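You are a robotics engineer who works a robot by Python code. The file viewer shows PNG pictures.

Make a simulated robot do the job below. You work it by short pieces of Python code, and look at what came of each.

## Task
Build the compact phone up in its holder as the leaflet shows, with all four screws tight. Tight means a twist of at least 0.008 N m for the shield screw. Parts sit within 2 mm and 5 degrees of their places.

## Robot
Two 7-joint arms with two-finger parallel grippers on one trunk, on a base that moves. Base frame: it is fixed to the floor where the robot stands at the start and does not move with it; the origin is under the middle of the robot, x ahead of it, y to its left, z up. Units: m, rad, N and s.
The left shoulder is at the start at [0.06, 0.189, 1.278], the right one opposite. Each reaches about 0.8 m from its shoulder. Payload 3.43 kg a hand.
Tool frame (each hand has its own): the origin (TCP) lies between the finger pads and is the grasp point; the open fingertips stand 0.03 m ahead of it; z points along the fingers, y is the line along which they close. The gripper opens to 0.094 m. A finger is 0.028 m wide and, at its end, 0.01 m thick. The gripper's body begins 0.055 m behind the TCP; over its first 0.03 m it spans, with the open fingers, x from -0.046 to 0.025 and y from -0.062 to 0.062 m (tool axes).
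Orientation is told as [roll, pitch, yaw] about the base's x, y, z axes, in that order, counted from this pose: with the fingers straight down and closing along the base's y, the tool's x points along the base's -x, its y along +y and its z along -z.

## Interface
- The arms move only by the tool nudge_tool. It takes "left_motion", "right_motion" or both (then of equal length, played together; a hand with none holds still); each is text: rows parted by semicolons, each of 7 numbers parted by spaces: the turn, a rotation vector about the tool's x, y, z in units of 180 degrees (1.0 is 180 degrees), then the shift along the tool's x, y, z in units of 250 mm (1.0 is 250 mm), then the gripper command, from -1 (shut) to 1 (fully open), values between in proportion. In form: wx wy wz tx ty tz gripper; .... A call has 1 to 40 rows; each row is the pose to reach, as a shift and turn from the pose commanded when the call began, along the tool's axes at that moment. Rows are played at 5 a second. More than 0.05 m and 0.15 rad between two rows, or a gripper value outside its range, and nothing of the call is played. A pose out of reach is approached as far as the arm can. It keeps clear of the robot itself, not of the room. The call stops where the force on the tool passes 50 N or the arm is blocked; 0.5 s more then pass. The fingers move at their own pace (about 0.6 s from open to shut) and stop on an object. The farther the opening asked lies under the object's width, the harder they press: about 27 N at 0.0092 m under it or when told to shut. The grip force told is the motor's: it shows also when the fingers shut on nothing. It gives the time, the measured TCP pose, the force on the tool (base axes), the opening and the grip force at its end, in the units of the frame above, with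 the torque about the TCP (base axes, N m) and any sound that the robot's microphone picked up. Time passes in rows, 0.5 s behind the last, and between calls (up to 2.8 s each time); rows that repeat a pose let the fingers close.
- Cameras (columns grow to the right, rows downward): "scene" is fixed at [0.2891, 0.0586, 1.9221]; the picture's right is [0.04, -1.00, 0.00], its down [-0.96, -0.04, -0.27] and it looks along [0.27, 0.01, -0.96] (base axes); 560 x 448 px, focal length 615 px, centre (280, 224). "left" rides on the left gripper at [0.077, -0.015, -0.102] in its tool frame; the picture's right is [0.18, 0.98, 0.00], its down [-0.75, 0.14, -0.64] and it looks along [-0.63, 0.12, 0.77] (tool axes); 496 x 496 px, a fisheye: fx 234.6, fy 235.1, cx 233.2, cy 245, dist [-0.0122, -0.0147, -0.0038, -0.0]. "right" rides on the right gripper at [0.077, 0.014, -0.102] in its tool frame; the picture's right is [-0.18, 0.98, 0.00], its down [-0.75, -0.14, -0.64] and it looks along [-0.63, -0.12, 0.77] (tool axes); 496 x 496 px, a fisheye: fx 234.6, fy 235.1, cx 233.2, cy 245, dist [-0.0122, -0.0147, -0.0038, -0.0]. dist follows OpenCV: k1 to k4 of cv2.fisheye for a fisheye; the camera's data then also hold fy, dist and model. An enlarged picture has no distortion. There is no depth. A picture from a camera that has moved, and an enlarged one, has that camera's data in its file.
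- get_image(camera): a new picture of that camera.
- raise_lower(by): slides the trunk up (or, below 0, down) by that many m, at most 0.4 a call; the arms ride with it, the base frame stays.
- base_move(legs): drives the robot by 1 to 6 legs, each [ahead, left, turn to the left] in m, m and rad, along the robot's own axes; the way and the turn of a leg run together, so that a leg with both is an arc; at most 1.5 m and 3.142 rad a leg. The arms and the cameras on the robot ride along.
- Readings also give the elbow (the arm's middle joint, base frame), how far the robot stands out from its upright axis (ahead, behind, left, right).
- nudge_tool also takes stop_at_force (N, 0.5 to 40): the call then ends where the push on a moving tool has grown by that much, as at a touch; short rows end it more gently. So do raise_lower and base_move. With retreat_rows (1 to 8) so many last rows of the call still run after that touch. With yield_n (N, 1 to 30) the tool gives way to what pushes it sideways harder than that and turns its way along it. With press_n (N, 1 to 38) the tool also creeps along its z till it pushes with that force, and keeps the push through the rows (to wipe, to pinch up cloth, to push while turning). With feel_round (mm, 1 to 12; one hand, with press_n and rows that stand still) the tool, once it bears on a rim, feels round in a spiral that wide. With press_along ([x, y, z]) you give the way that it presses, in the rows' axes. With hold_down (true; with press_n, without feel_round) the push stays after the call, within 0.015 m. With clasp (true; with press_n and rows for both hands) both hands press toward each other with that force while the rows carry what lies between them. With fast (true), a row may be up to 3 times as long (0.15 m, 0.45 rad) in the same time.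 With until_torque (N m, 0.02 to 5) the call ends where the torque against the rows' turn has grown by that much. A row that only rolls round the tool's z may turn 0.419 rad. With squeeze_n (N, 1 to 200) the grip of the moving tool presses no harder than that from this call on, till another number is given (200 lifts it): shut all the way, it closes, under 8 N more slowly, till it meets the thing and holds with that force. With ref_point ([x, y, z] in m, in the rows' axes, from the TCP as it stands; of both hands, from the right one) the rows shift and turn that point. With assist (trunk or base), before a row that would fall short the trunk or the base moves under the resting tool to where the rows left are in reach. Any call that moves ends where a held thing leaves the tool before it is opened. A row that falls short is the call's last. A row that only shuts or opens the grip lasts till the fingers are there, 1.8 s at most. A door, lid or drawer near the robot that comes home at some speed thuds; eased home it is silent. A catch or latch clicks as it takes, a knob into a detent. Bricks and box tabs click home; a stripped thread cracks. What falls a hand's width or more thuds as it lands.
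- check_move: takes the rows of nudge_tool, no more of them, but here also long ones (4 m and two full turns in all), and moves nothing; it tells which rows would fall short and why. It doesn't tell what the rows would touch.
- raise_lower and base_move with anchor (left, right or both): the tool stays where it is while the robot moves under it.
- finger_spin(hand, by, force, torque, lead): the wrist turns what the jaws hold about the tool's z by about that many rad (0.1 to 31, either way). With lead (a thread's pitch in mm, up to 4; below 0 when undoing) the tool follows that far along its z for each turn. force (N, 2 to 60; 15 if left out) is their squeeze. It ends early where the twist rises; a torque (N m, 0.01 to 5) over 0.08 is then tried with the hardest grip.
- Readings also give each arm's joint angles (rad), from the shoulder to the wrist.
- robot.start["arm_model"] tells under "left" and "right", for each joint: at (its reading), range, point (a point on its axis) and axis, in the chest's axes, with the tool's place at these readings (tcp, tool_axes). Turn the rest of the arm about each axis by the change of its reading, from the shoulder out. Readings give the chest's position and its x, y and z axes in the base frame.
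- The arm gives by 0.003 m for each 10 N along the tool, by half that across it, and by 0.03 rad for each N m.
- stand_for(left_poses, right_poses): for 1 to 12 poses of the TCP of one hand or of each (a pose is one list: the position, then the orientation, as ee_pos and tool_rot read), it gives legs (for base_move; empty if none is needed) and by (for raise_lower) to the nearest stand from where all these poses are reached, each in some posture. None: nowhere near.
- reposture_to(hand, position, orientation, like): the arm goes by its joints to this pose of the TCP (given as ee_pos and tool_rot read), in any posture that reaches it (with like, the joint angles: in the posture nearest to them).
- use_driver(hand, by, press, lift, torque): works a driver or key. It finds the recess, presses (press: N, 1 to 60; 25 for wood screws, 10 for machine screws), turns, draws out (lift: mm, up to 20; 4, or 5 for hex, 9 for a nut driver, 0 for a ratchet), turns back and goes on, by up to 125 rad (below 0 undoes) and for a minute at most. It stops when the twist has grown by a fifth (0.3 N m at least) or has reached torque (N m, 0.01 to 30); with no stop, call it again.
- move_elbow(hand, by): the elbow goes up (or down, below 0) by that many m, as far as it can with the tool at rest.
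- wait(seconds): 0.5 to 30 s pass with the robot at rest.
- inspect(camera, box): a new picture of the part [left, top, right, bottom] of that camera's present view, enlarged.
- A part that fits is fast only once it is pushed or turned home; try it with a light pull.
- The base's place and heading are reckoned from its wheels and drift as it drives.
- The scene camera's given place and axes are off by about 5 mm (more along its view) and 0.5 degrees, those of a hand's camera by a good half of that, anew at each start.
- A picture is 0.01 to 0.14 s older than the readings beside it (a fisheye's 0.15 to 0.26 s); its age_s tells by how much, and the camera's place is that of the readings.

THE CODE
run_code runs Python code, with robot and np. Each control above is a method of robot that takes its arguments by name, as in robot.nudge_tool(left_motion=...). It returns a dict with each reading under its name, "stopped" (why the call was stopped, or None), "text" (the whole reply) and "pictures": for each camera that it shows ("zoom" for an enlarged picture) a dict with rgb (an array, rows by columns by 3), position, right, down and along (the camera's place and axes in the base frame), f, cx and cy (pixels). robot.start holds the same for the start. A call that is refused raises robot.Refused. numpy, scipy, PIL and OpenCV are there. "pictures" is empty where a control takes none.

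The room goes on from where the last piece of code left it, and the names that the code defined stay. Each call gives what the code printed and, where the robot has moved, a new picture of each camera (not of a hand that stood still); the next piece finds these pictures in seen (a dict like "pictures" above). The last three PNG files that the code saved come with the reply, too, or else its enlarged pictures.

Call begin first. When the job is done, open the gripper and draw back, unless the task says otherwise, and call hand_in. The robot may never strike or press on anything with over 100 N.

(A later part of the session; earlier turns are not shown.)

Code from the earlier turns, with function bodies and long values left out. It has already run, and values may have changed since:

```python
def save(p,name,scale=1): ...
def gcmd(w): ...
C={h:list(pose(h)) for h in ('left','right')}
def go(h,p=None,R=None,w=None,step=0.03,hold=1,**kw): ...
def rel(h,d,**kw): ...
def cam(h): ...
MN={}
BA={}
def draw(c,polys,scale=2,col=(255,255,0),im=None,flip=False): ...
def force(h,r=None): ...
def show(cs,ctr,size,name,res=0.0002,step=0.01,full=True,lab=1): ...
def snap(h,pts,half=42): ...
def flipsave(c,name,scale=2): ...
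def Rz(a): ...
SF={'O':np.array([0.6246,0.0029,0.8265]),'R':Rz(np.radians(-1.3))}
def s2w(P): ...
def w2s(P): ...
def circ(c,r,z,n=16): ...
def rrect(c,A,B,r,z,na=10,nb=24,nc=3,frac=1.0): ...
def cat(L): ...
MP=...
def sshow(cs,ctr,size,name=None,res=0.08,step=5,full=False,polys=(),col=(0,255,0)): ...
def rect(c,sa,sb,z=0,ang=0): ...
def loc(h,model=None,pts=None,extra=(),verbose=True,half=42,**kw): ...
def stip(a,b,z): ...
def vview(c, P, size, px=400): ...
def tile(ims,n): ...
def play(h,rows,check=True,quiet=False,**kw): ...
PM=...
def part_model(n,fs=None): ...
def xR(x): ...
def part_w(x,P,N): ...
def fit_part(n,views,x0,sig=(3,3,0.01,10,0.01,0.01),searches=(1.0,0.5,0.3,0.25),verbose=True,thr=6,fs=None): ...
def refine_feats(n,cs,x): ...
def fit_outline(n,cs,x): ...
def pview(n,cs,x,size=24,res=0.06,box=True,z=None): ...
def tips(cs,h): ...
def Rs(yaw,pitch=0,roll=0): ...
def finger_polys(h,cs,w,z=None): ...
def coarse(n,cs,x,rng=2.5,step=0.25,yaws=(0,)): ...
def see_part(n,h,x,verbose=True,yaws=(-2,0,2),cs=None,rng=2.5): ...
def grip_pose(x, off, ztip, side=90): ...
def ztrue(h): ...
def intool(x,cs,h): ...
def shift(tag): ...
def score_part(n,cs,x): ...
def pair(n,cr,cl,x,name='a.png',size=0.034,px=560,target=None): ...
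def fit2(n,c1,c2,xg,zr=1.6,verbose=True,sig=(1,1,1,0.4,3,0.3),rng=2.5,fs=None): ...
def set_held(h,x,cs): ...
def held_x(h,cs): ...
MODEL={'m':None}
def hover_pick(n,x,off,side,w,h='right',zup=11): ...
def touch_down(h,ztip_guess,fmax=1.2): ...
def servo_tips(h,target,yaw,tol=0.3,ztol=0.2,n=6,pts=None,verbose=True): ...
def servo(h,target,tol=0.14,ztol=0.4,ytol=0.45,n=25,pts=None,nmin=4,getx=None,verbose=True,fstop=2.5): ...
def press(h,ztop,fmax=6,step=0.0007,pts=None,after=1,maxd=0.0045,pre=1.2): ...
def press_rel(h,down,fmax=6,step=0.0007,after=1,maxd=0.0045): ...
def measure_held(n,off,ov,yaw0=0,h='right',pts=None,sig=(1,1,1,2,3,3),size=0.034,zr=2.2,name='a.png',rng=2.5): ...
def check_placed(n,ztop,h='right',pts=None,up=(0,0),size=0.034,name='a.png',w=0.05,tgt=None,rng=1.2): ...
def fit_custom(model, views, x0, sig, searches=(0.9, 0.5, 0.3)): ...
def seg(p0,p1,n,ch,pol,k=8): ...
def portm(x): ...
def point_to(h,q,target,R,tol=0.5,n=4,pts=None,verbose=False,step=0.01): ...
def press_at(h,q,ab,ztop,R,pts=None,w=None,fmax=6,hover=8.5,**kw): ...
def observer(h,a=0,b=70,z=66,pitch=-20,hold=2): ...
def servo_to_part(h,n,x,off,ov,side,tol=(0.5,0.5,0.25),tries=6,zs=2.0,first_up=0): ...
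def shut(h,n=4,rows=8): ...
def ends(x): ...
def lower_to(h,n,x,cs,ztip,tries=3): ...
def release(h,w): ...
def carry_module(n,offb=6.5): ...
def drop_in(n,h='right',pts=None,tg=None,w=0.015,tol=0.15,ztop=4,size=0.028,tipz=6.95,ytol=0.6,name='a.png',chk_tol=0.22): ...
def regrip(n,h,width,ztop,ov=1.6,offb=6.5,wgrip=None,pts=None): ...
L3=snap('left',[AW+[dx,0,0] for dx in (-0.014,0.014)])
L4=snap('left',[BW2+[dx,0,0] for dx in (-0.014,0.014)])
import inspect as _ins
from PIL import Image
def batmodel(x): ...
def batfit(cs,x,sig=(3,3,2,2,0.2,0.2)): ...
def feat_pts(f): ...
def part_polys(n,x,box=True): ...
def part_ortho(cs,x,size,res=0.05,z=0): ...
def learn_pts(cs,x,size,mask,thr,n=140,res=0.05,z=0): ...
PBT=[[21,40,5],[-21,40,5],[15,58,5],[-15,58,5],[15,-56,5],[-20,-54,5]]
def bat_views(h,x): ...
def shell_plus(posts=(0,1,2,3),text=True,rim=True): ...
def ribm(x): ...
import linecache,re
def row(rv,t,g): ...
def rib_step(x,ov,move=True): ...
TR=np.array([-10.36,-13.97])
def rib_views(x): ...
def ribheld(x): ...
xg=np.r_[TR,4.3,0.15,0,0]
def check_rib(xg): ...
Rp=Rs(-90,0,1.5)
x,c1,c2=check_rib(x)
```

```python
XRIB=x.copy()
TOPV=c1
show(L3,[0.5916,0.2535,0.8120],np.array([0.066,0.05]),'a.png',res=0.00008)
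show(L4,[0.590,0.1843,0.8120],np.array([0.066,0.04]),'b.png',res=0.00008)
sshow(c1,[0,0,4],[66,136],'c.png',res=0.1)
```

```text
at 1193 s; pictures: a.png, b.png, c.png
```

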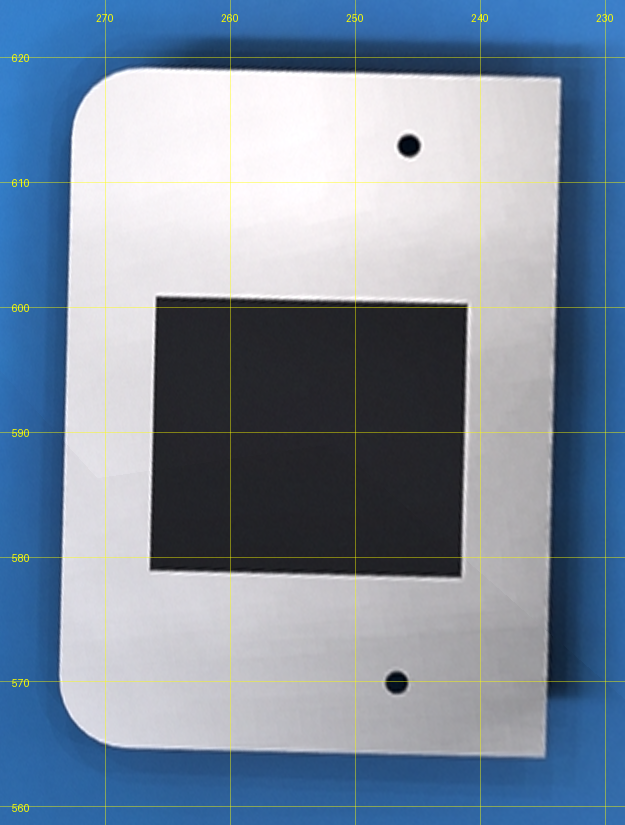

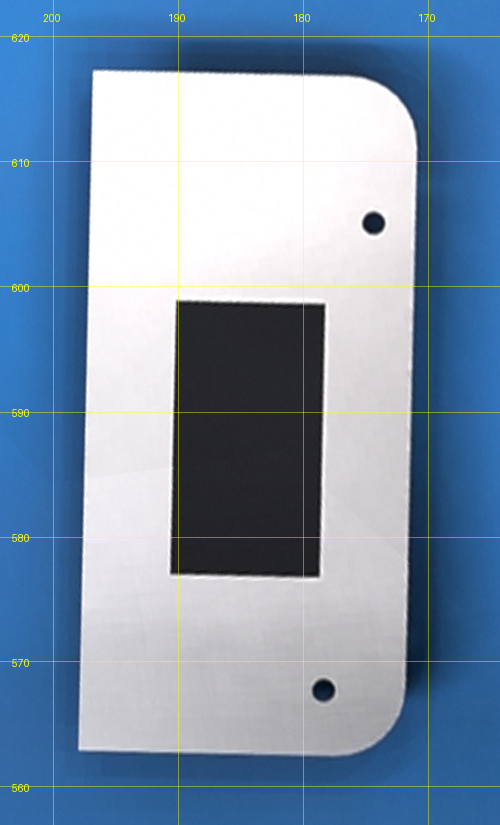

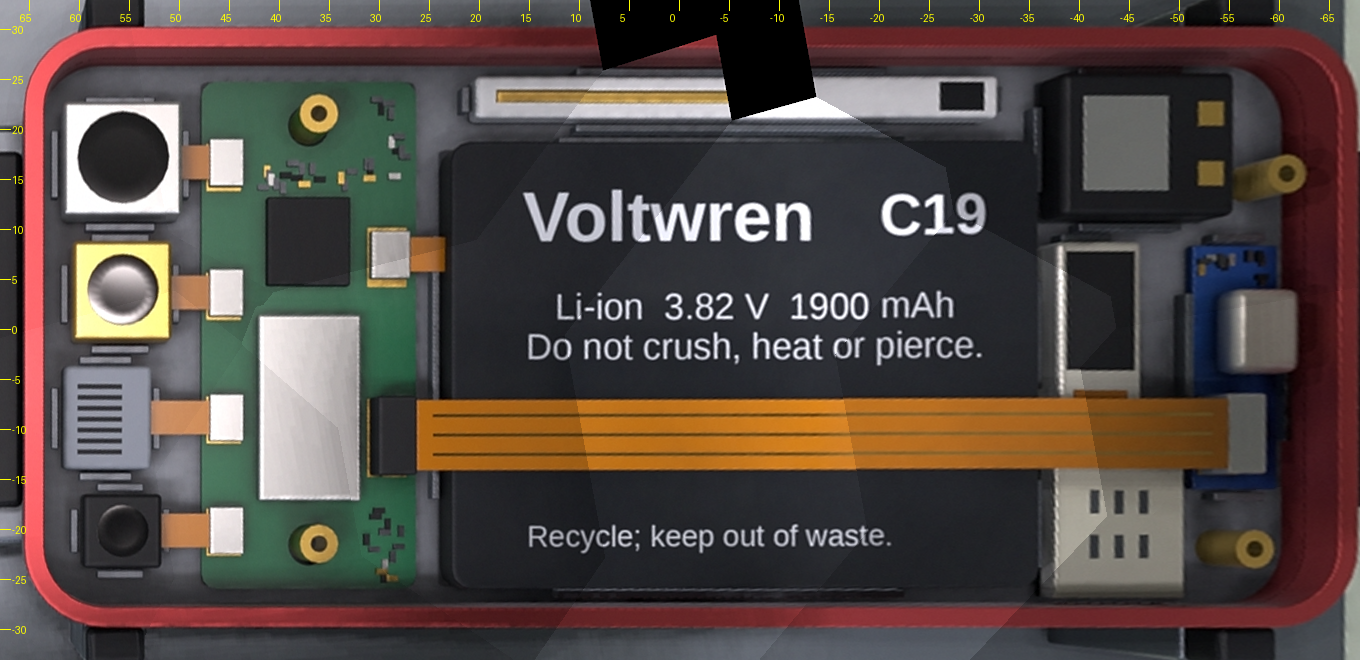

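```python
POST=MP[12:20].reshape(4,2)
def shm(D):
    def m(x):
        sa,sb,pa,pb,qa,qb,h0a,h0b,th,r_=x[6:16]; h1=np.array([h0a,h0b])-D*np.array([np.cos(np.radians(th)),np.sin(np.radians(th))])
        return [cat([rrect((0,0),sa/2,sb/2,6,0,16,10,0,0.95)+('blue',1,0),rrect((pa,pb),qa/2,qb/2,0.6,0.03,10,8,0,0.9)+('lum',1,0),circ((h0a,h0b),r_,0,16)+('lum',1,0),circ(h1,r_,0,16)+('lum',1,0)])[:4]]
    return m
TS={}; XS={}
for n,Lx,c_,init,ps in (('shA',L3,[0.5916,0.2535,0.8125],[54.2,38.8,-2,0,22,24.9,21.4,-7.3,0,0.9],(0,1)),('shB',L4,[0.590,0.1843,0.8125],[54.2,26,-2.1,0,21.8,11.9,15.3,-9.6,-4.9,0.9],(2,3))):
    D=np.linalg.norm(POST[ps[0]]-POST[ps[1]])
    y=fit_custom(shm(D),[Lx],np.r_[w2s(c_),0.3,0,0,init],[2,2,2,2,.01,.01]+[1]*10,searches=(0.8,0.5,0.3))
    sa,sb,pa,pb,qa,qb,h0a,h0b,th,r_=y[6:16]; h0=np.array([h0a,h0b]); h1=h0-D*np.array([np.cos(np.radians(th)),np.sin(np.radians(th))])
    PM[n]=dict(h=0.4,size=(sa,sb),f=[['r',pa,pb,qa,qb,0.03,'lum',1,0],['c',*h0,2*r_,2*r_,0,'lum',1,0],['c',*h1,2*r_,2*r_,0,'lum',1,0],['p',*rrect((0,0),sa/2,sb/2,6,0,14,8,0,0.95),0,0,0,'any',0,1]])
    TS[n]=(POST[ps[0]]-h0+POST[ps[1]]-h1)/2; XS[n]=y[:6]; print(n,'target',TS[n],POST[ps[0]]-h0,POST[ps[1]]-h1)
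def sh_views(x,n):
    sa,sb=PM[n]['size']; return [s2w(x[:3]+xR(x)@np.array([i*sa*0.27,j*sb*0.25,0])) for i in (1,-1) for j in (1,-1)]
def outline(n,x): 
    sa,sb=PM[n]['size']; return [np.array(rect((0,0),sa,sb))@xR(x).T+x[:3]]+part_polys(n,x)
rel('left',[0,0,0.02],hold=0,quiet=True)
x=XS['shA'].copy()
go('left',*grip_pose(x,(0,0),x[2]+30,-90),w=0.066,hold=0,quiet=True)
go('left',*grip_pose(x,(0,0),x[2]+6,-90),step=0.01,hold=4)
def sh_step(n,x,off,ov,zs=1.5):
    cs=snap('left',sh_views(x,n)); x=fit_part(n,[cs],coarse(n,cs,x,2.5,yaws=(-0.3,0,0.3)),sig=(3,3,zs,2,0.1,0.1),searches=(0.6,0.4,0.3,0.25))
    t,ang=tips(cs,'left'); e=x[:3]+Rz(np.radians(x[3]))@[off[0],off[1],-ov]-t; dy=x[3]-90-ang[2]; print(' e',e.round(2),round(dy,2),force('left'))
    return x,cs,e,dy
x,cs,e,dy=sh_step('shA',x,(0,-1),1.5)
vs=[vview(c_,P,(0.036,0.028),500) for c_,P in zip(cs,sh_views(x,'shA'))]
save(tile([np.array(draw(v,[s2w(p) for p in outline('shA',x)],1,(0,255,0))) for v in vs],2),'a.png')
```

```text
x [-39.72 249.13 -13.83   0.28  -0.     0.    54.37  38.99  -2.01   0.02  21.83  24.82  21.39  -7.45   0.01   0.88] inl [(120, 120)] sd [0.01 0.01 0.1  0.03 0.01 0.01 0.04 0.03 0.02 0.01 0.03 0.03 0.02 0.02 0.05 0.01]
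shA target [ 0.0319 43.7826] [ 0.0319 43.7744] [ 0.0319 43.7909]
x [-39.56 179.77 -13.73   0.41   0.     0.    54.3   26.04  -2.     0.02  21.8   11.88  15.4   -9.66  -4.94   0.89] inl [(120, 120)] sd [0.01 0.01 0.12 0.04 0.01 0.01 0.04 0.03 0.02 0.01 0.03 0.02 0.02 0.02 0.06 0.01]
shB target [  0.0166 -50.2849] [  0.0175 -50.2744] [  0.0157 -50.2954]
left at [0.5917 0.2537 0.8486] [  0.    0.  -91.3] err [0.4 1.6 0.8] [-0.  -0.1 -0.2] F [-0.22, 0.02, -0.34] w 0.0666 gf 0.0
Traceback (most recent call last):
  File "code131", line 23, in sh_step
    cs=snap('left',sh_views(x,n)); x=fit_part(n,[cs],coarse(n,cs,x,2.5,yaws=(-0.3,0,0.3)),sig=(3,3,zs,2,0.1,0.1),searches=(0.6,0.4,0.3,0.25))
  File "code29", line 17, in snap
    c=cam(h); p,R=fused(h,c); c=cam_at(c,h,p,R)
                  ~~~~~^^^^^
  File "code29", line 13, in fused
    p1,R1=tool_of(fix(c,h),h); p2,R2=pose(h); b,br=bias(h); p3=C[h][0]+b; R3=Rot.from_rotvec(br).as_matrix()@C[h][1]
                  ~~~^^^^^
  File "code21", line 12, in fix
    d=D[h] if d is None else d
      ~^^^
IndexError: invalid index to scalar variable.
at 1198 s; pictures: scene, left
```

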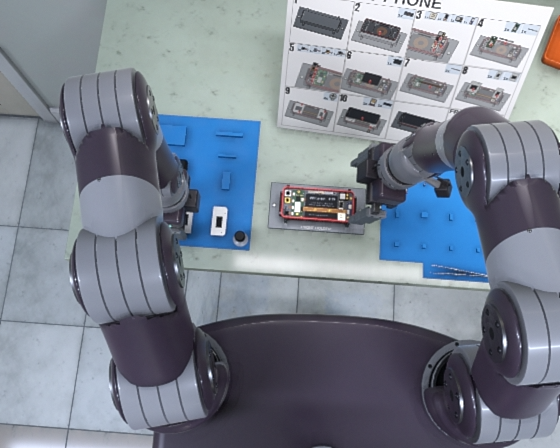

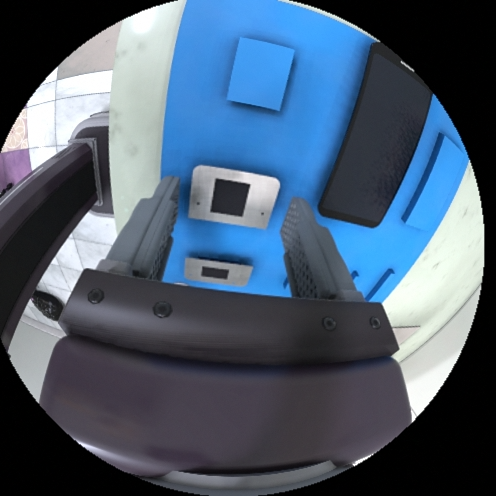

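```python
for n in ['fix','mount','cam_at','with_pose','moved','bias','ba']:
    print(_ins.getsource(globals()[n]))
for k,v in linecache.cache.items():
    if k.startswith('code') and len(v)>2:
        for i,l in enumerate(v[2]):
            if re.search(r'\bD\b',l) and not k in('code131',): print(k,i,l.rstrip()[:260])
print(BA.keys(), {k:type(v) for k,v in BA.items()}, MN)
Image.new('RGB',(8,8)).save('t.png')
```

```text
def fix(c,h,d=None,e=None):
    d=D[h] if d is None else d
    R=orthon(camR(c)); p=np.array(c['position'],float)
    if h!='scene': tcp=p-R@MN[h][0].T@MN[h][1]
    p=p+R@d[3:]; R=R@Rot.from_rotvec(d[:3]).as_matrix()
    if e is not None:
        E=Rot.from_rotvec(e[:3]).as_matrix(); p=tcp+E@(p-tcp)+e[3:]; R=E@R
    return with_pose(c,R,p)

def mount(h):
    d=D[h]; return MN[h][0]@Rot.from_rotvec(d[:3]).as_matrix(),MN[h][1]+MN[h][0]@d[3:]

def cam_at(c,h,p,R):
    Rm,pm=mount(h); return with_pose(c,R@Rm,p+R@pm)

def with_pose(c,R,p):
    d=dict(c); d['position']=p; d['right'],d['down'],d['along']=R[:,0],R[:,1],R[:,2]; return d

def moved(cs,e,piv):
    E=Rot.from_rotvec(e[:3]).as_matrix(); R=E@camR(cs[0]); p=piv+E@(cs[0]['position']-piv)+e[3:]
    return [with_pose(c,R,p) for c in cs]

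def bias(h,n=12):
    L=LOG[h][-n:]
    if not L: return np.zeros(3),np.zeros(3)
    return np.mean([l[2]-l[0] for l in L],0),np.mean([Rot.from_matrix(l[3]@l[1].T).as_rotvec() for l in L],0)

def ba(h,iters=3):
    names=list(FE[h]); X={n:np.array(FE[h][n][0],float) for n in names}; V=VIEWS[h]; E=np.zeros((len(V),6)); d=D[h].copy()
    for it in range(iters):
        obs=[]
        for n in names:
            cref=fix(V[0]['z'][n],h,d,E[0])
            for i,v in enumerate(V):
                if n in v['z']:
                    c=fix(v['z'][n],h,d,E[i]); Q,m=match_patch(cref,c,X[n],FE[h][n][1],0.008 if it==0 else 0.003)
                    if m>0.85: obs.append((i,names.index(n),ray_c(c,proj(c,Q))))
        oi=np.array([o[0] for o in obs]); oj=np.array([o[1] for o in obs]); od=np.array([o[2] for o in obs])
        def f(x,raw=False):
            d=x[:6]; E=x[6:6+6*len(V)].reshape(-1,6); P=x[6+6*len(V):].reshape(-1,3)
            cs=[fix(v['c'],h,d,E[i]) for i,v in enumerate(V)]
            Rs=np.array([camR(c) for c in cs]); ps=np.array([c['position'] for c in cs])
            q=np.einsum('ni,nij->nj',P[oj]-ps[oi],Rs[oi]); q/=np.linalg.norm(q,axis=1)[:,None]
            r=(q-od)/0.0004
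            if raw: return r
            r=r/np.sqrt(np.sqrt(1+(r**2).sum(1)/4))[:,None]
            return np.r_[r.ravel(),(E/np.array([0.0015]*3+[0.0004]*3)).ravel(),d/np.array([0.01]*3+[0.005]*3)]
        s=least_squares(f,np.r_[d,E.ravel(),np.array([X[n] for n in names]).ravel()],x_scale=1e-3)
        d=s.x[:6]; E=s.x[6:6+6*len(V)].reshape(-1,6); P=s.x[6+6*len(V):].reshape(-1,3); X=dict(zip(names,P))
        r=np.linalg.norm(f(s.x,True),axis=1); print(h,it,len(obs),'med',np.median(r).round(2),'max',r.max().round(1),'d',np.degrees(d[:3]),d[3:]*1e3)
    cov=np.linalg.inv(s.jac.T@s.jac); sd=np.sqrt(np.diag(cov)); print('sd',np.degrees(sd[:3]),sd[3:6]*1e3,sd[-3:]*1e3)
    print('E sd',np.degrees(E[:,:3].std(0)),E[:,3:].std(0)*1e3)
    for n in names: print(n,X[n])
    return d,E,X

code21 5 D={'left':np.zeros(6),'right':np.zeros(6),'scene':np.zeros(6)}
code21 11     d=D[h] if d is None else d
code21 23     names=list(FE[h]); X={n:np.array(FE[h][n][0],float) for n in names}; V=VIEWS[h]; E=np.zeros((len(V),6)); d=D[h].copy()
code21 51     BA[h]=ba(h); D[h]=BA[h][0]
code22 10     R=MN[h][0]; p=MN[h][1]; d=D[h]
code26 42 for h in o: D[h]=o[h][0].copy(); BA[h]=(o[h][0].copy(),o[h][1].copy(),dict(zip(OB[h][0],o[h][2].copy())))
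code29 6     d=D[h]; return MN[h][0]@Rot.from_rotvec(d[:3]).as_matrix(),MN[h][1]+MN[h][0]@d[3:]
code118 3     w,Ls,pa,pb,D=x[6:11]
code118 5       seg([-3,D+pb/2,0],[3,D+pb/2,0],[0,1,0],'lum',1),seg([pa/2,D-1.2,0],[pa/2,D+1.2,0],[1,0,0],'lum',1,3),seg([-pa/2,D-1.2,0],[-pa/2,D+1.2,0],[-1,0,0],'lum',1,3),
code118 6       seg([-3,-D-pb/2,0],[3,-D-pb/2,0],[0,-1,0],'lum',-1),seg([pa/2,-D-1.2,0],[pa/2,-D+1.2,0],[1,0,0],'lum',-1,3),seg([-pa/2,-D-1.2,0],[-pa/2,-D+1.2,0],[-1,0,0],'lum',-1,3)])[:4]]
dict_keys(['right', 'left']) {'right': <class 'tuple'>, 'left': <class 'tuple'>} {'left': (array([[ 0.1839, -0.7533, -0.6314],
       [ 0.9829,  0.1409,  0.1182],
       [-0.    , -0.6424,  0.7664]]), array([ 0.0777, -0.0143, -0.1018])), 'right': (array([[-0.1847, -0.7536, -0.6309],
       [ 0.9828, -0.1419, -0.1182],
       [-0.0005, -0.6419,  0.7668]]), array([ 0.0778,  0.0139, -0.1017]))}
at 1198 s; pictures: t.png
```

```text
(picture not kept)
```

```python
D={'left':BA['left'][0].copy(),'right':BA['right'][0].copy(),'scene':np.zeros(6)}; print(D)
import types
def _used(code):
    s_=set(code.co_names)
    for c_ in code.co_consts:
        if isinstance(c_,types.CodeType): s_|=_used(c_)
    return s_
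_U=set()
for k_,f_ in list(globals().items()):
    if isinstance(f_,types.FunctionType) and f_.__code__.co_filename.startswith('code'): _U|=_used(f_.__code__)|{k_}
_KEEP={k_:globals()[k_] for k_ in _U if k_ in globals()}
print(sorted(k_ for k_,v_ in _KEEP.items() if not callable(v_) and not isinstance(v_,types.ModuleType)))
x,cs,e,dy=sh_step('shA',x,(0,-1),1.5)
vs=[vview(c_,P,(0.036,0.028),500) for c_,P in zip(cs,sh_views(x,'shA'))]
save(tile([np.array(draw(v,[s2w(p) for p in outline('shA',x)],1,(0,255,0))) for v in vs],2),'a.png')
```

```text
{'left': array([ 0.0003,  0.0009, -0.002 , -0.0005,  0.0001,  0.0094]), 'right': array([-0.0018, -0.0056,  0.0027,  0.0019, -0.0009, -0.0025]), 'scene': array([0., 0., 0., 0., 0., 0.])}
['AM', 'BA', 'C', 'CH', 'D', 'FE', 'G', 'HELD', 'LOG', 'LP', 'MN', 'MODEL', 'MP', 'Nt', 'OB', 'OFFR', 'PBT', 'PK', 'PM', 'PO', 'Pt', 'R0', 'Rb', 'S', 'SF', 'SIDE', 'SP', 'SV', 'TIPZ', 'VIEWS', 'XBAT', 'a0', 'box', 'r_', 'robot', 'rp', 't', 'x']
shA x [-40.18 250.64 -13.98   0.28   0.01  -0.12] inl [(119, 126)] sd [0.01 0.03 0.06 0.04 0.06 0.07]
 e [-0.46 -0.24 -8.9 ] 0.18 [-0.22  0.02 -0.34]
at 1198 s; pictures: a.png
```

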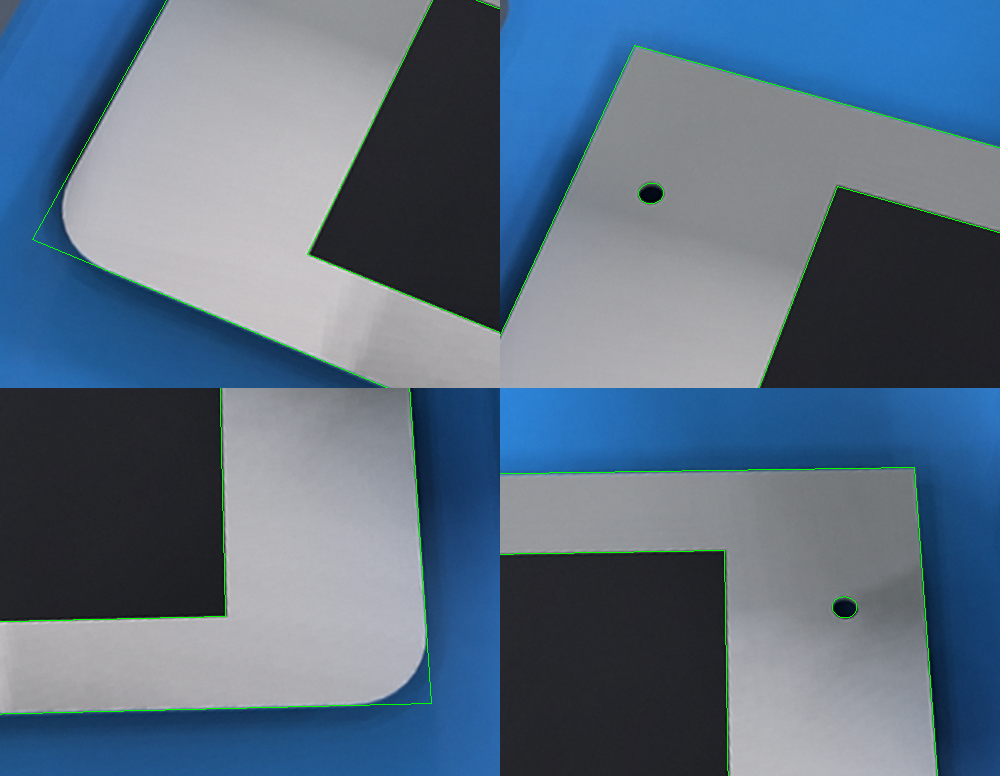

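```python
def sh_pick(n,x,e,dy,off,ov,wg):
    go('left',C['left'][0]+SF['R']@e*1e-3,Rz(np.radians(dy))@C['left'][1],w=PM[n]['size'][0]*1e-3+0.008,step=0.003,hold=4,quiet=True)
    for k in range(6):
        x,cs,e,dy=sh_step(n,x,off,ov)
        if abs(e[0])<0.45 and abs(e[1])<0.7 and abs(e[2])<0.25: break
        rel('left',SF['R']@e*1e-3,hold=4,quiet=True,check=False)
    w0=PM[n]['size'][0]*1e-3+0.003
    play('left',[(C['left'][0],C['left'][1],gcmd(w_)) for w_ in [w0,w0]+[wg]*6],check=False)
    rel('left',[0,0,0.012],step=0.003,hold=4)
    x=x.copy(); x[2]+=12; cs=snap('left',sh_views(x,n))
    x=fit_part(n,[cs],coarse(n,cs,x,2.0),sig=(3,3,2,2,2,2),searches=(0.8,0.5,0.4,0.3,0.25)); print('in tool',intool(x,cs,'left')); set_held('left',x,cs)
    vs=[vview(c_,P,(0.036,0.028),500) for c_,P in zip(cs,sh_views(x,n))]
    save(tile([np.array(draw(v,[s2w(p) for p in outline(n,x)],1,(0,255,0))) for v in vs],2),'a.png'); return x,cs
x,cs=sh_pick('shA',x,e,dy,(0,-1),1.5,0.0524)
```

```text
shA x [-39.49 249.84 -14.45   0.33  -0.02  -0.01] inl [(121, 126)] sd [0.01 0.03 0.05 0.05 0.06 0.07]
 e [0.11 0.01 0.29] 0.17 [-0.17 -0.13 -0.02]
shA x [-39.42 249.9  -14.35   0.26   0.01   0.01] inl [(124, 126)] sd [0.01 0.03 0.05 0.05 0.06 0.07]
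 e [0.11 0.06 0.34] 0.1 [0.23 0.14 0.07]
shA x [-39.35 249.9  -14.24   0.24   0.03   0.03] inl [(123, 126)] sd [0.01 0.03 0.05 0.05 0.06 0.07]
 e [0.1  0.05 0.34] 0.09 [ 0.01 -0.04 -0.21]
shA x [-40.08 250.   -14.59   0.25  -0.07  -0.02] inl [(124, 126)] sd [0.01 0.03 0.05 0.04 0.06 0.07]
 e [ 0.2  -0.25 -0.76] 0.14 [ 0.12  0.33 -0.09]
shA x [-39.76 250.18 -14.53   0.28  -0.08  -0.03] inl [(125, 127)] sd [0.01 0.03 0.05 0.04 0.06 0.07]
 e [ 0.18  0.4  -0.  ] 0.17 [-0.12  0.   -0.2 ]
left at [0.5917 0.2534 0.8399] [  0.    0.  -91.1] err [0.1 0.3 0. ] [-0.2 -0.2  0.1] F [-0.06, -0.01, -0.16] w 0.0541 gf 4.9
left at [0.5917 0.2534 0.8519] [  0.    0.  -91.1] err [ 1.4 -0.4 -1.5] [-0.2 -0.2  0.1] F [-0.09, -0.06, 0.0] w 0.0541 gf 5.2
shA x [-39.36 250.    -2.12   0.11  -0.03   0.79] inl [(132, 132)] sd [0.01 0.03 0.05 0.05 0.07 0.09]
in tool [ 1.4094  0.0845 -2.5408]
at 1208 s; pictures: scene, left, a.png
```

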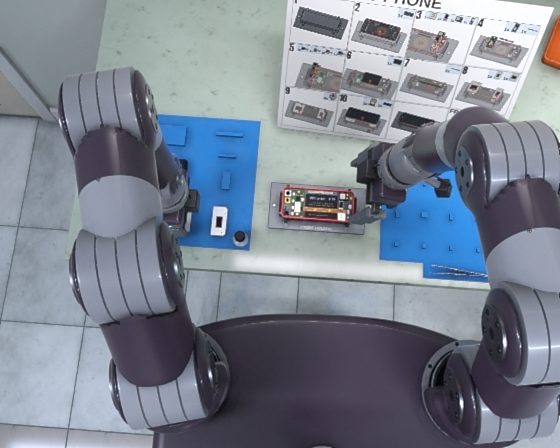

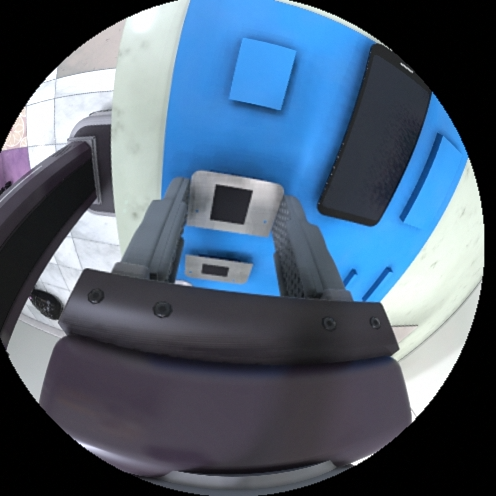

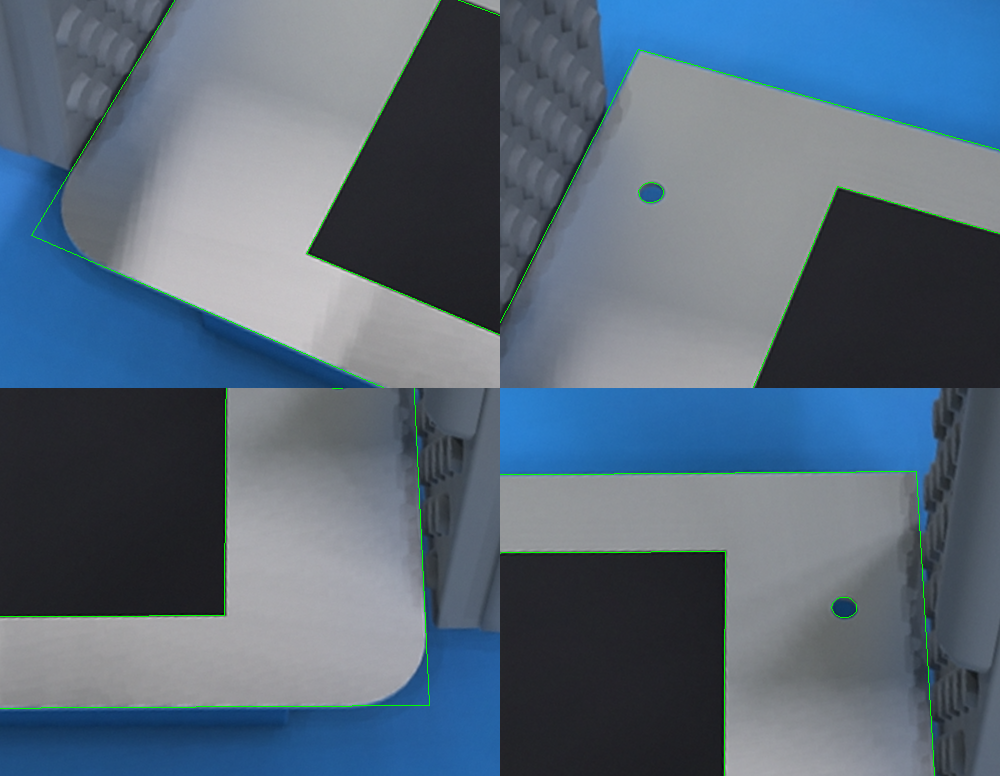

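```python
MODEL['m']=shell_plus(posts=(2,3))
rel('left',[0,0,0.025],hold=0,quiet=True)
go('left',[0.625,0.16,0.882],hold=0,quiet=True,step=0.025)
go('left',stip(TS['shA'][0],TS['shA'][1]-1.4,14),Rs(-90),step=0.02,hold=4)
PSA=[[20,60,5],[-20,60,5],[16,8,5],[-22,8,5],[16,-20,5]]
def meas2(n,pts,sig=(1,1,1,2,2,2)):
    c1=loc('left',MODEL['m'],pts=pts,verbose=False); x=held_x('left',c1)
    c1=loc('left',MODEL['m'],pts=pts,extra=sh_views(x,n)); c2=loc('right',MODEL['m'],extra=sh_views(x,n)[::3])
    xa=fit_part(n,[c1],x,sig=sig,searches=(0.4,0.3,0.25)); xc=fit_part(n,[c1,c2],xa,sig=sig,searches=(0.4,0.3,0.25)); print('pred',x.round(2),'in tool',intool(xc,c1,'left'))
    return xc,c1,c2
xc,c1,c2=meas2('shA',PSA)
v=vview(c2,s2w(xc[:3]),(0.07,0.04),900); save(np.array(draw(v,[s2w(p) for p in outline('shA',xc)],1,(0,255,0))),'a.png')
```

```text
left at [0.6256 0.046  0.8704] [  0.    0.  -91.6] err [-0.9 -1.5 -0. ] [-0.1 -0.2  0. ] F [-0.14, 0.02, 0.18] w 0.0541 gf 5.2
loc n 81 inl 81 med 0.017 e [-0.05 -0.04 -0.15] [-0.34 -1.1  -1.09]
loc n 122 inl 121 med 0.020 e [0.   0.04 0.05] [0.22 0.22 0.23]
shA x [-1.39 41.7  16.27 -0.49 -0.19  0.7 ] inl [(127, 133)] sd [0.01 0.03 0.05 0.05 0.08 0.09]
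shA x [-1.4  41.78 16.41 -0.51 -0.11  0.74] inl [(126, 133), (56, 59)] sd [0.01 0.01 0.02 0.03 0.05 0.05]
pred [-1.39 41.74 16.36 -0.52 -0.06  0.8 ] in tool [ 1.4526  0.0789 -2.6037]
at 1213 s; pictures: scene, left, a.png
```

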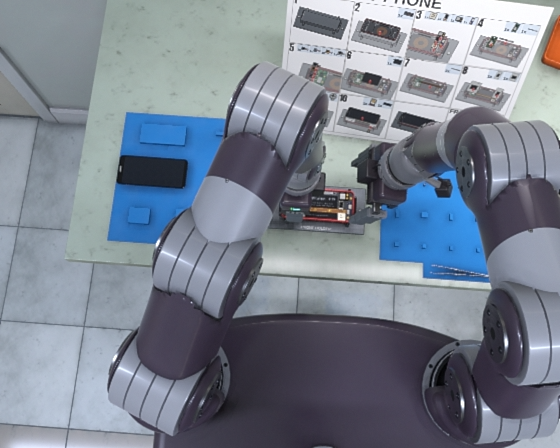

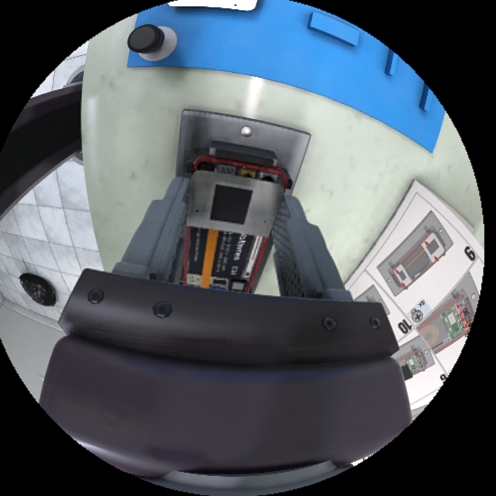

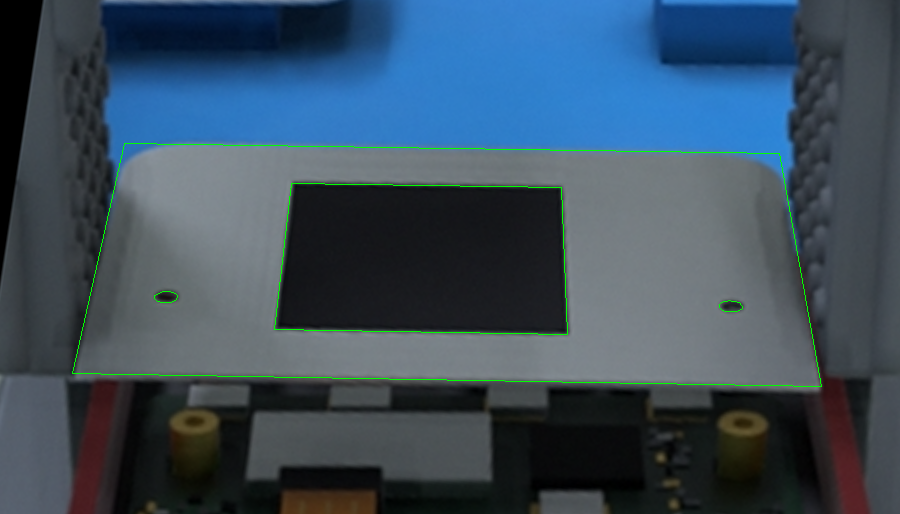

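```python
def sh_drop(n,xc,c1,pts,w):
    set_held('left',xc,c1); ov=-intool(xc,c1,'left')[2]; tg=TS[n]
    x,cs,ok=servo('left',[*tg,ov+9.0,0],pts=pts,tol=0.4,n=4,nmin=3,ytol=0.3)
    x,cs,ok=servo('left',[*tg,ov+6.9,0],pts=pts,tol=0.11,ztol=0.35,n=50,nmin=6,ytol=0.2)
    xs,c1,c2=meas2(n,pts); print('off',xs[:2]-tg,xs[3])
    if not(ok and np.abs(xs[:2]-tg).max()<0.16): print('NOT released'); return None
    release('left',w); rel('left',[0,0,0.012],step=0.005,hold=1,quiet=True); go('left',w=0.075,hold=4,quiet=True); return True
def check_sh(n,pts,z=5.3,name='a.png'):
    xg=np.r_[TS[n],z,0,0,0]
    c1=loc('left',MODEL['m'],pts=pts,extra=sh_views(xg,n)); c2=loc('right',MODEL['m'],extra=sh_views(xg,n)[::3])
    fs=PM[n]['f'][:3]
    x=fit2(n,c1,c2,xg,zr=1.5,rng=1.2,sig=(1,1,1,2,3,3),verbose=False,fs=fs); x=fit_part(n,[c1,c2],x,sig=(1,1,1,2,3,3),searches=(0.5,0.4,0.3,0.25),fs=fs); print('off',(x[:2]-TS[n]).round(2))
    hs=[x[:3]+xR(x)@np.array([f[1],f[2],0]) for f in PM[n]['f'][1:3]]; k0=0 if n=='shA' else 2
    for k,q in enumerate(hs): print('hole',q.round(2),'off post',(q[:2]-POST[k0+k]).round(2))
    sshow(c1,[0,TS[n][1],x[2]],[64,50],name,res=0.07); return x,c1,c2
ok=sh_drop('shA',xc,c1,PSA,0.060)
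if ok: x,c1,c2=check_sh('shA',PSA)
else: save(np.zeros((8,8,3),np.uint8),'a.png')
```

```text
servo False tries 4 last err [-0.3  -0.56 -0.12  0.23] sd [0.05 0.15 0.1  0.  ] tips z 9.12 F [-0.19  0.31 -0.07]
servo True tries 27 last err [ 0.04 -0.08  0.11 -0.02] sd [0.29 0.28 0.26 0.24] tips z 6.78 F [ 0.09  0.25 -0.21]
loc n 78 inl 78 med 0.017 e [ 0.   -0.02 -0.22] [-0.72  0.08 -0.78]
loc n 115 inl 114 med 0.015 e [0.   0.04 0.04] [0.19 0.16 0.25]
shA x [-0.01 43.87  9.4  -0.02  0.15  1.17] inl [(130, 133)] sd [0.01 0.03 0.06 0.06 0.07 0.1 ]
shA x [-0.03 43.93  9.51  0.04  0.27  1.14] inl [(129, 133), (54, 57)] sd [0.01 0.01 0.01 0.03 0.05 0.05]
pred [-0.01 43.87  9.39  0.02  0.06  0.96] in tool [ 1.5084  0.0573 -2.6942]
off [-0.0646  0.1469] 0.03560302295982596
left at [0.6265 0.0464 0.8635] [  0.    0.  -90.8] err [-0.1 -0.8  0.5] [ 0.1  0.1 -0.2] F [-0.12, 0.02, 0.12] w 0.0605 gf 0.1
loc n 96 inl 96 med 0.013 e [ 0.02  0.01 -0.16] [-0.49  0.06 -0.73]
loc n 133 inl 132 med 0.024 e [0.02 0.   0.03] [0.13 0.18 0.22]
shA x [-0.18 43.77  5.84 -0.21  2.43  0.5 ] inl [(101, 102), (84, 84)] sd [0.01 0.01 0.01 0.03 0.06 0.03]
off [-0.21 -0.01]
hole [21.18 36.25  5.34] off post [-0.24 -0.07]
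hole [-21.64  36.4    5.71] off post [-0.24  0.07]
at 1260 s; pictures: scene, left, a.png
```

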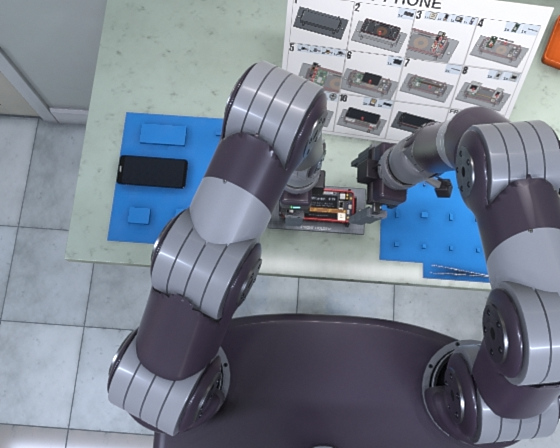

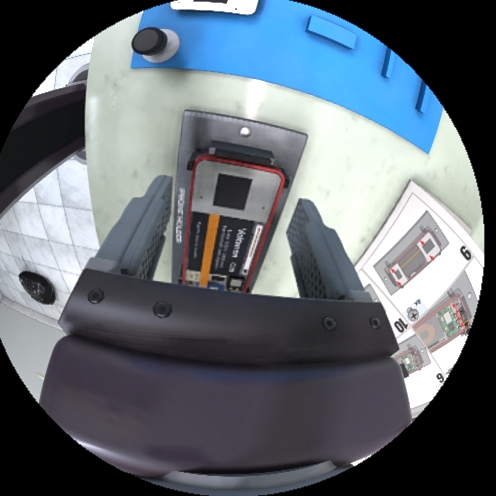

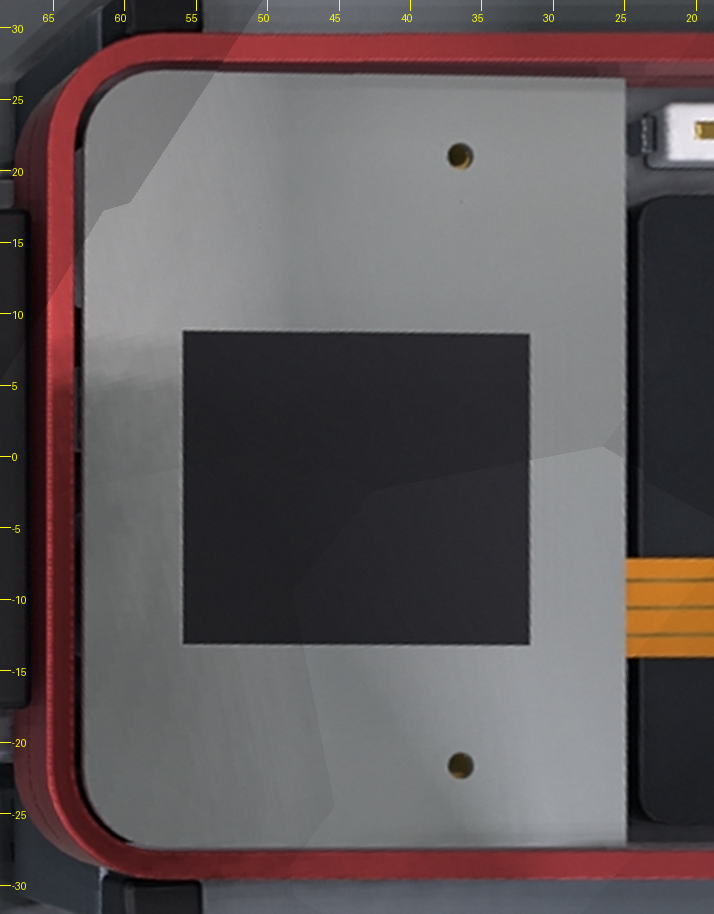

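```python
Rp=Rs(-90)
go('left',stip(-3,38,17),Rp,w=0.010,hold=1,quiet=True)
PSA2=[[20,60,5],[-20,60,5],[25,30,5],[-25,30,5],[20,8,5]]
t=point_to('left',(0,0,0),[-3,38,9],Rp,pts=PSA2)
heard,p0=press_rel('left',t[2]-6.4-1.0,fmax=1.0,step=0.0005)
for k in range(3):
    r=rel('left',SF['R']@np.array([0.5,-0.05,0])*1e-3,hold=4,check=False)
go('left',C['left'][0]+[0,0,0.012],hold=1,quiet=True,step=0.004); go('left',w=0.075,hold=4,quiet=True)
x,c1,c2=check_sh('shA',PSA)
```

```text
point at [-2.32 38.63  8.94]
NOTE ['heard: snap']
press [(1.5, 0.4), (2.0, 0.2), (2.5, 0.1), (3.0, 0.3), (3.5, 0.3), (4.0, 0.4), (4.5, 1.8)] heard True F [0.28 1.   1.64]
left at [0.6242 0.0426 0.8608] [  0.    0.  -91.6] err [-0.2 -0.7  0. ] [ 0.2 -0.1 -0.5] F [-1.16, 0.43, 2.62] w 0.01 gf 0.0
left at [0.6247 0.0425 0.8608] [  0.    0.  -91.6] err [-0.7 -0.7  0. ] [ 0.2 -0.1 -0.5] F [-1.2, 0.48, 2.65] w 0.01 gf 0.5
left at [0.6252 0.0425 0.8608] [  0.    0.  -91.6] err [-1.5 -0.1  1.5] [ 0.2 -0.1 -0.4] F [-1.9, 0.93, 2.47] w 0.0101 gf 0.8
loc n 95 inl 95 med 0.017 e [ 0.03 -0.02 -0.15] [-1.12 -0.1  -0.64]
loc n 134 inl 131 med 0.019 e [0.01 0.04 0.06] [-0.2   0.51  0.22]
shA x [ 0.04 43.74  5.34 -0.29 -0.07  0.12] inl [(103, 103), (89, 89)] sd [0.01 0.01 0.01 0.03 0.05 0.03]
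off [ 0.01 -0.04]
hole [21.39 36.18  5.3 ] off post [-0.03 -0.14]
hole [-21.43  36.39   5.4 ] off post [-0.02  0.06]
at 1280 s; pictures: scene, left, a.png
```

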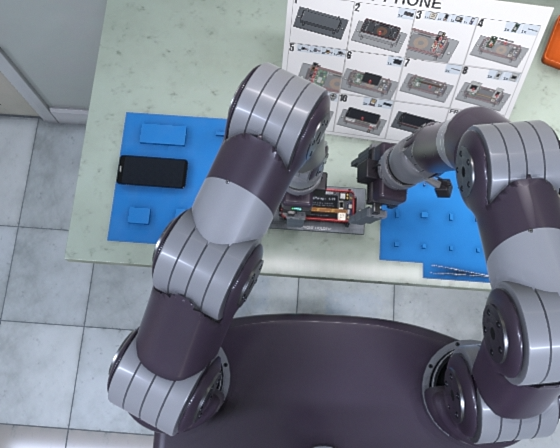

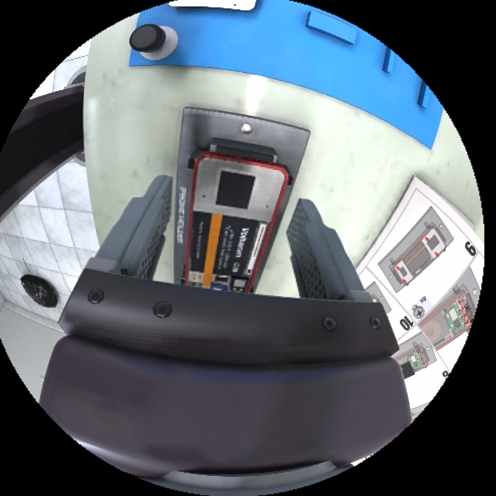

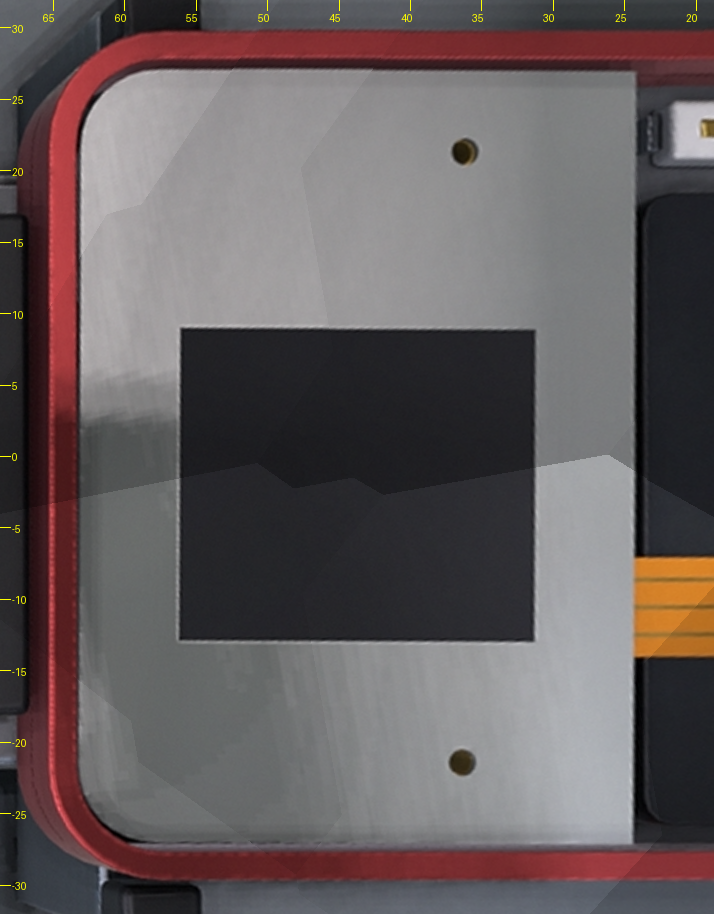

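```python
XSA=x.copy()
def landmarks(posts=(2,3),text=True,shields=(),rim=True):
    L_=[shell_plus(posts=posts,text=text,rim=rim)]
    for n,x_ in shields:
        P,N,ch,pol,sil=part_model(n,PM[n]['f'][:1]); L_.append((P@xR(x_).T+x_[:3],N@xR(x_).T,ch,pol,sil))
    return tuple(np.concatenate([np.array(l[i]) for l in L_]) for i in range(5))
MODEL['m']=landmarks(shields=[('shA',XSA)])
observer('right',b=120,hold=1)
rel('left',[0,0,0.02],hold=0,quiet=True)
x=XS['shB'].copy()
go('left',[0.62,0.19,0.895],hold=0,quiet=True)
go('left',*grip_pose(x,(0,2),x[2]+35,-90),w=0.066,hold=0,quiet=True)
go('left',*grip_pose(x,(0,2),x[2]+6,-90),step=0.008,hold=4)
x,cs,e,dy=sh_step('shB',x,(0,1.5),1.3)
flipsave(cam('left'),'a.png')
```

```text
left at [0.5899 0.1864 0.8487] [  0.    0.  -91.2] err [-0.6 -1.   0.3] [-0.1  0.  -0.4] F [-0.11, -0.03, -0.06] w 0.0659 gf 0.1
shB x [-39.22 180.4  -14.26   0.05   0.1    0.  ] inl [(115, 117)] sd [0.01 0.03 0.05 0.06 0.08 0.08]
 e [ 0.85  0.54 -8.78] 0.0 [-0.11 -0.03 -0.06]
at 1286 s; pictures: scene, right, left, a.png
```

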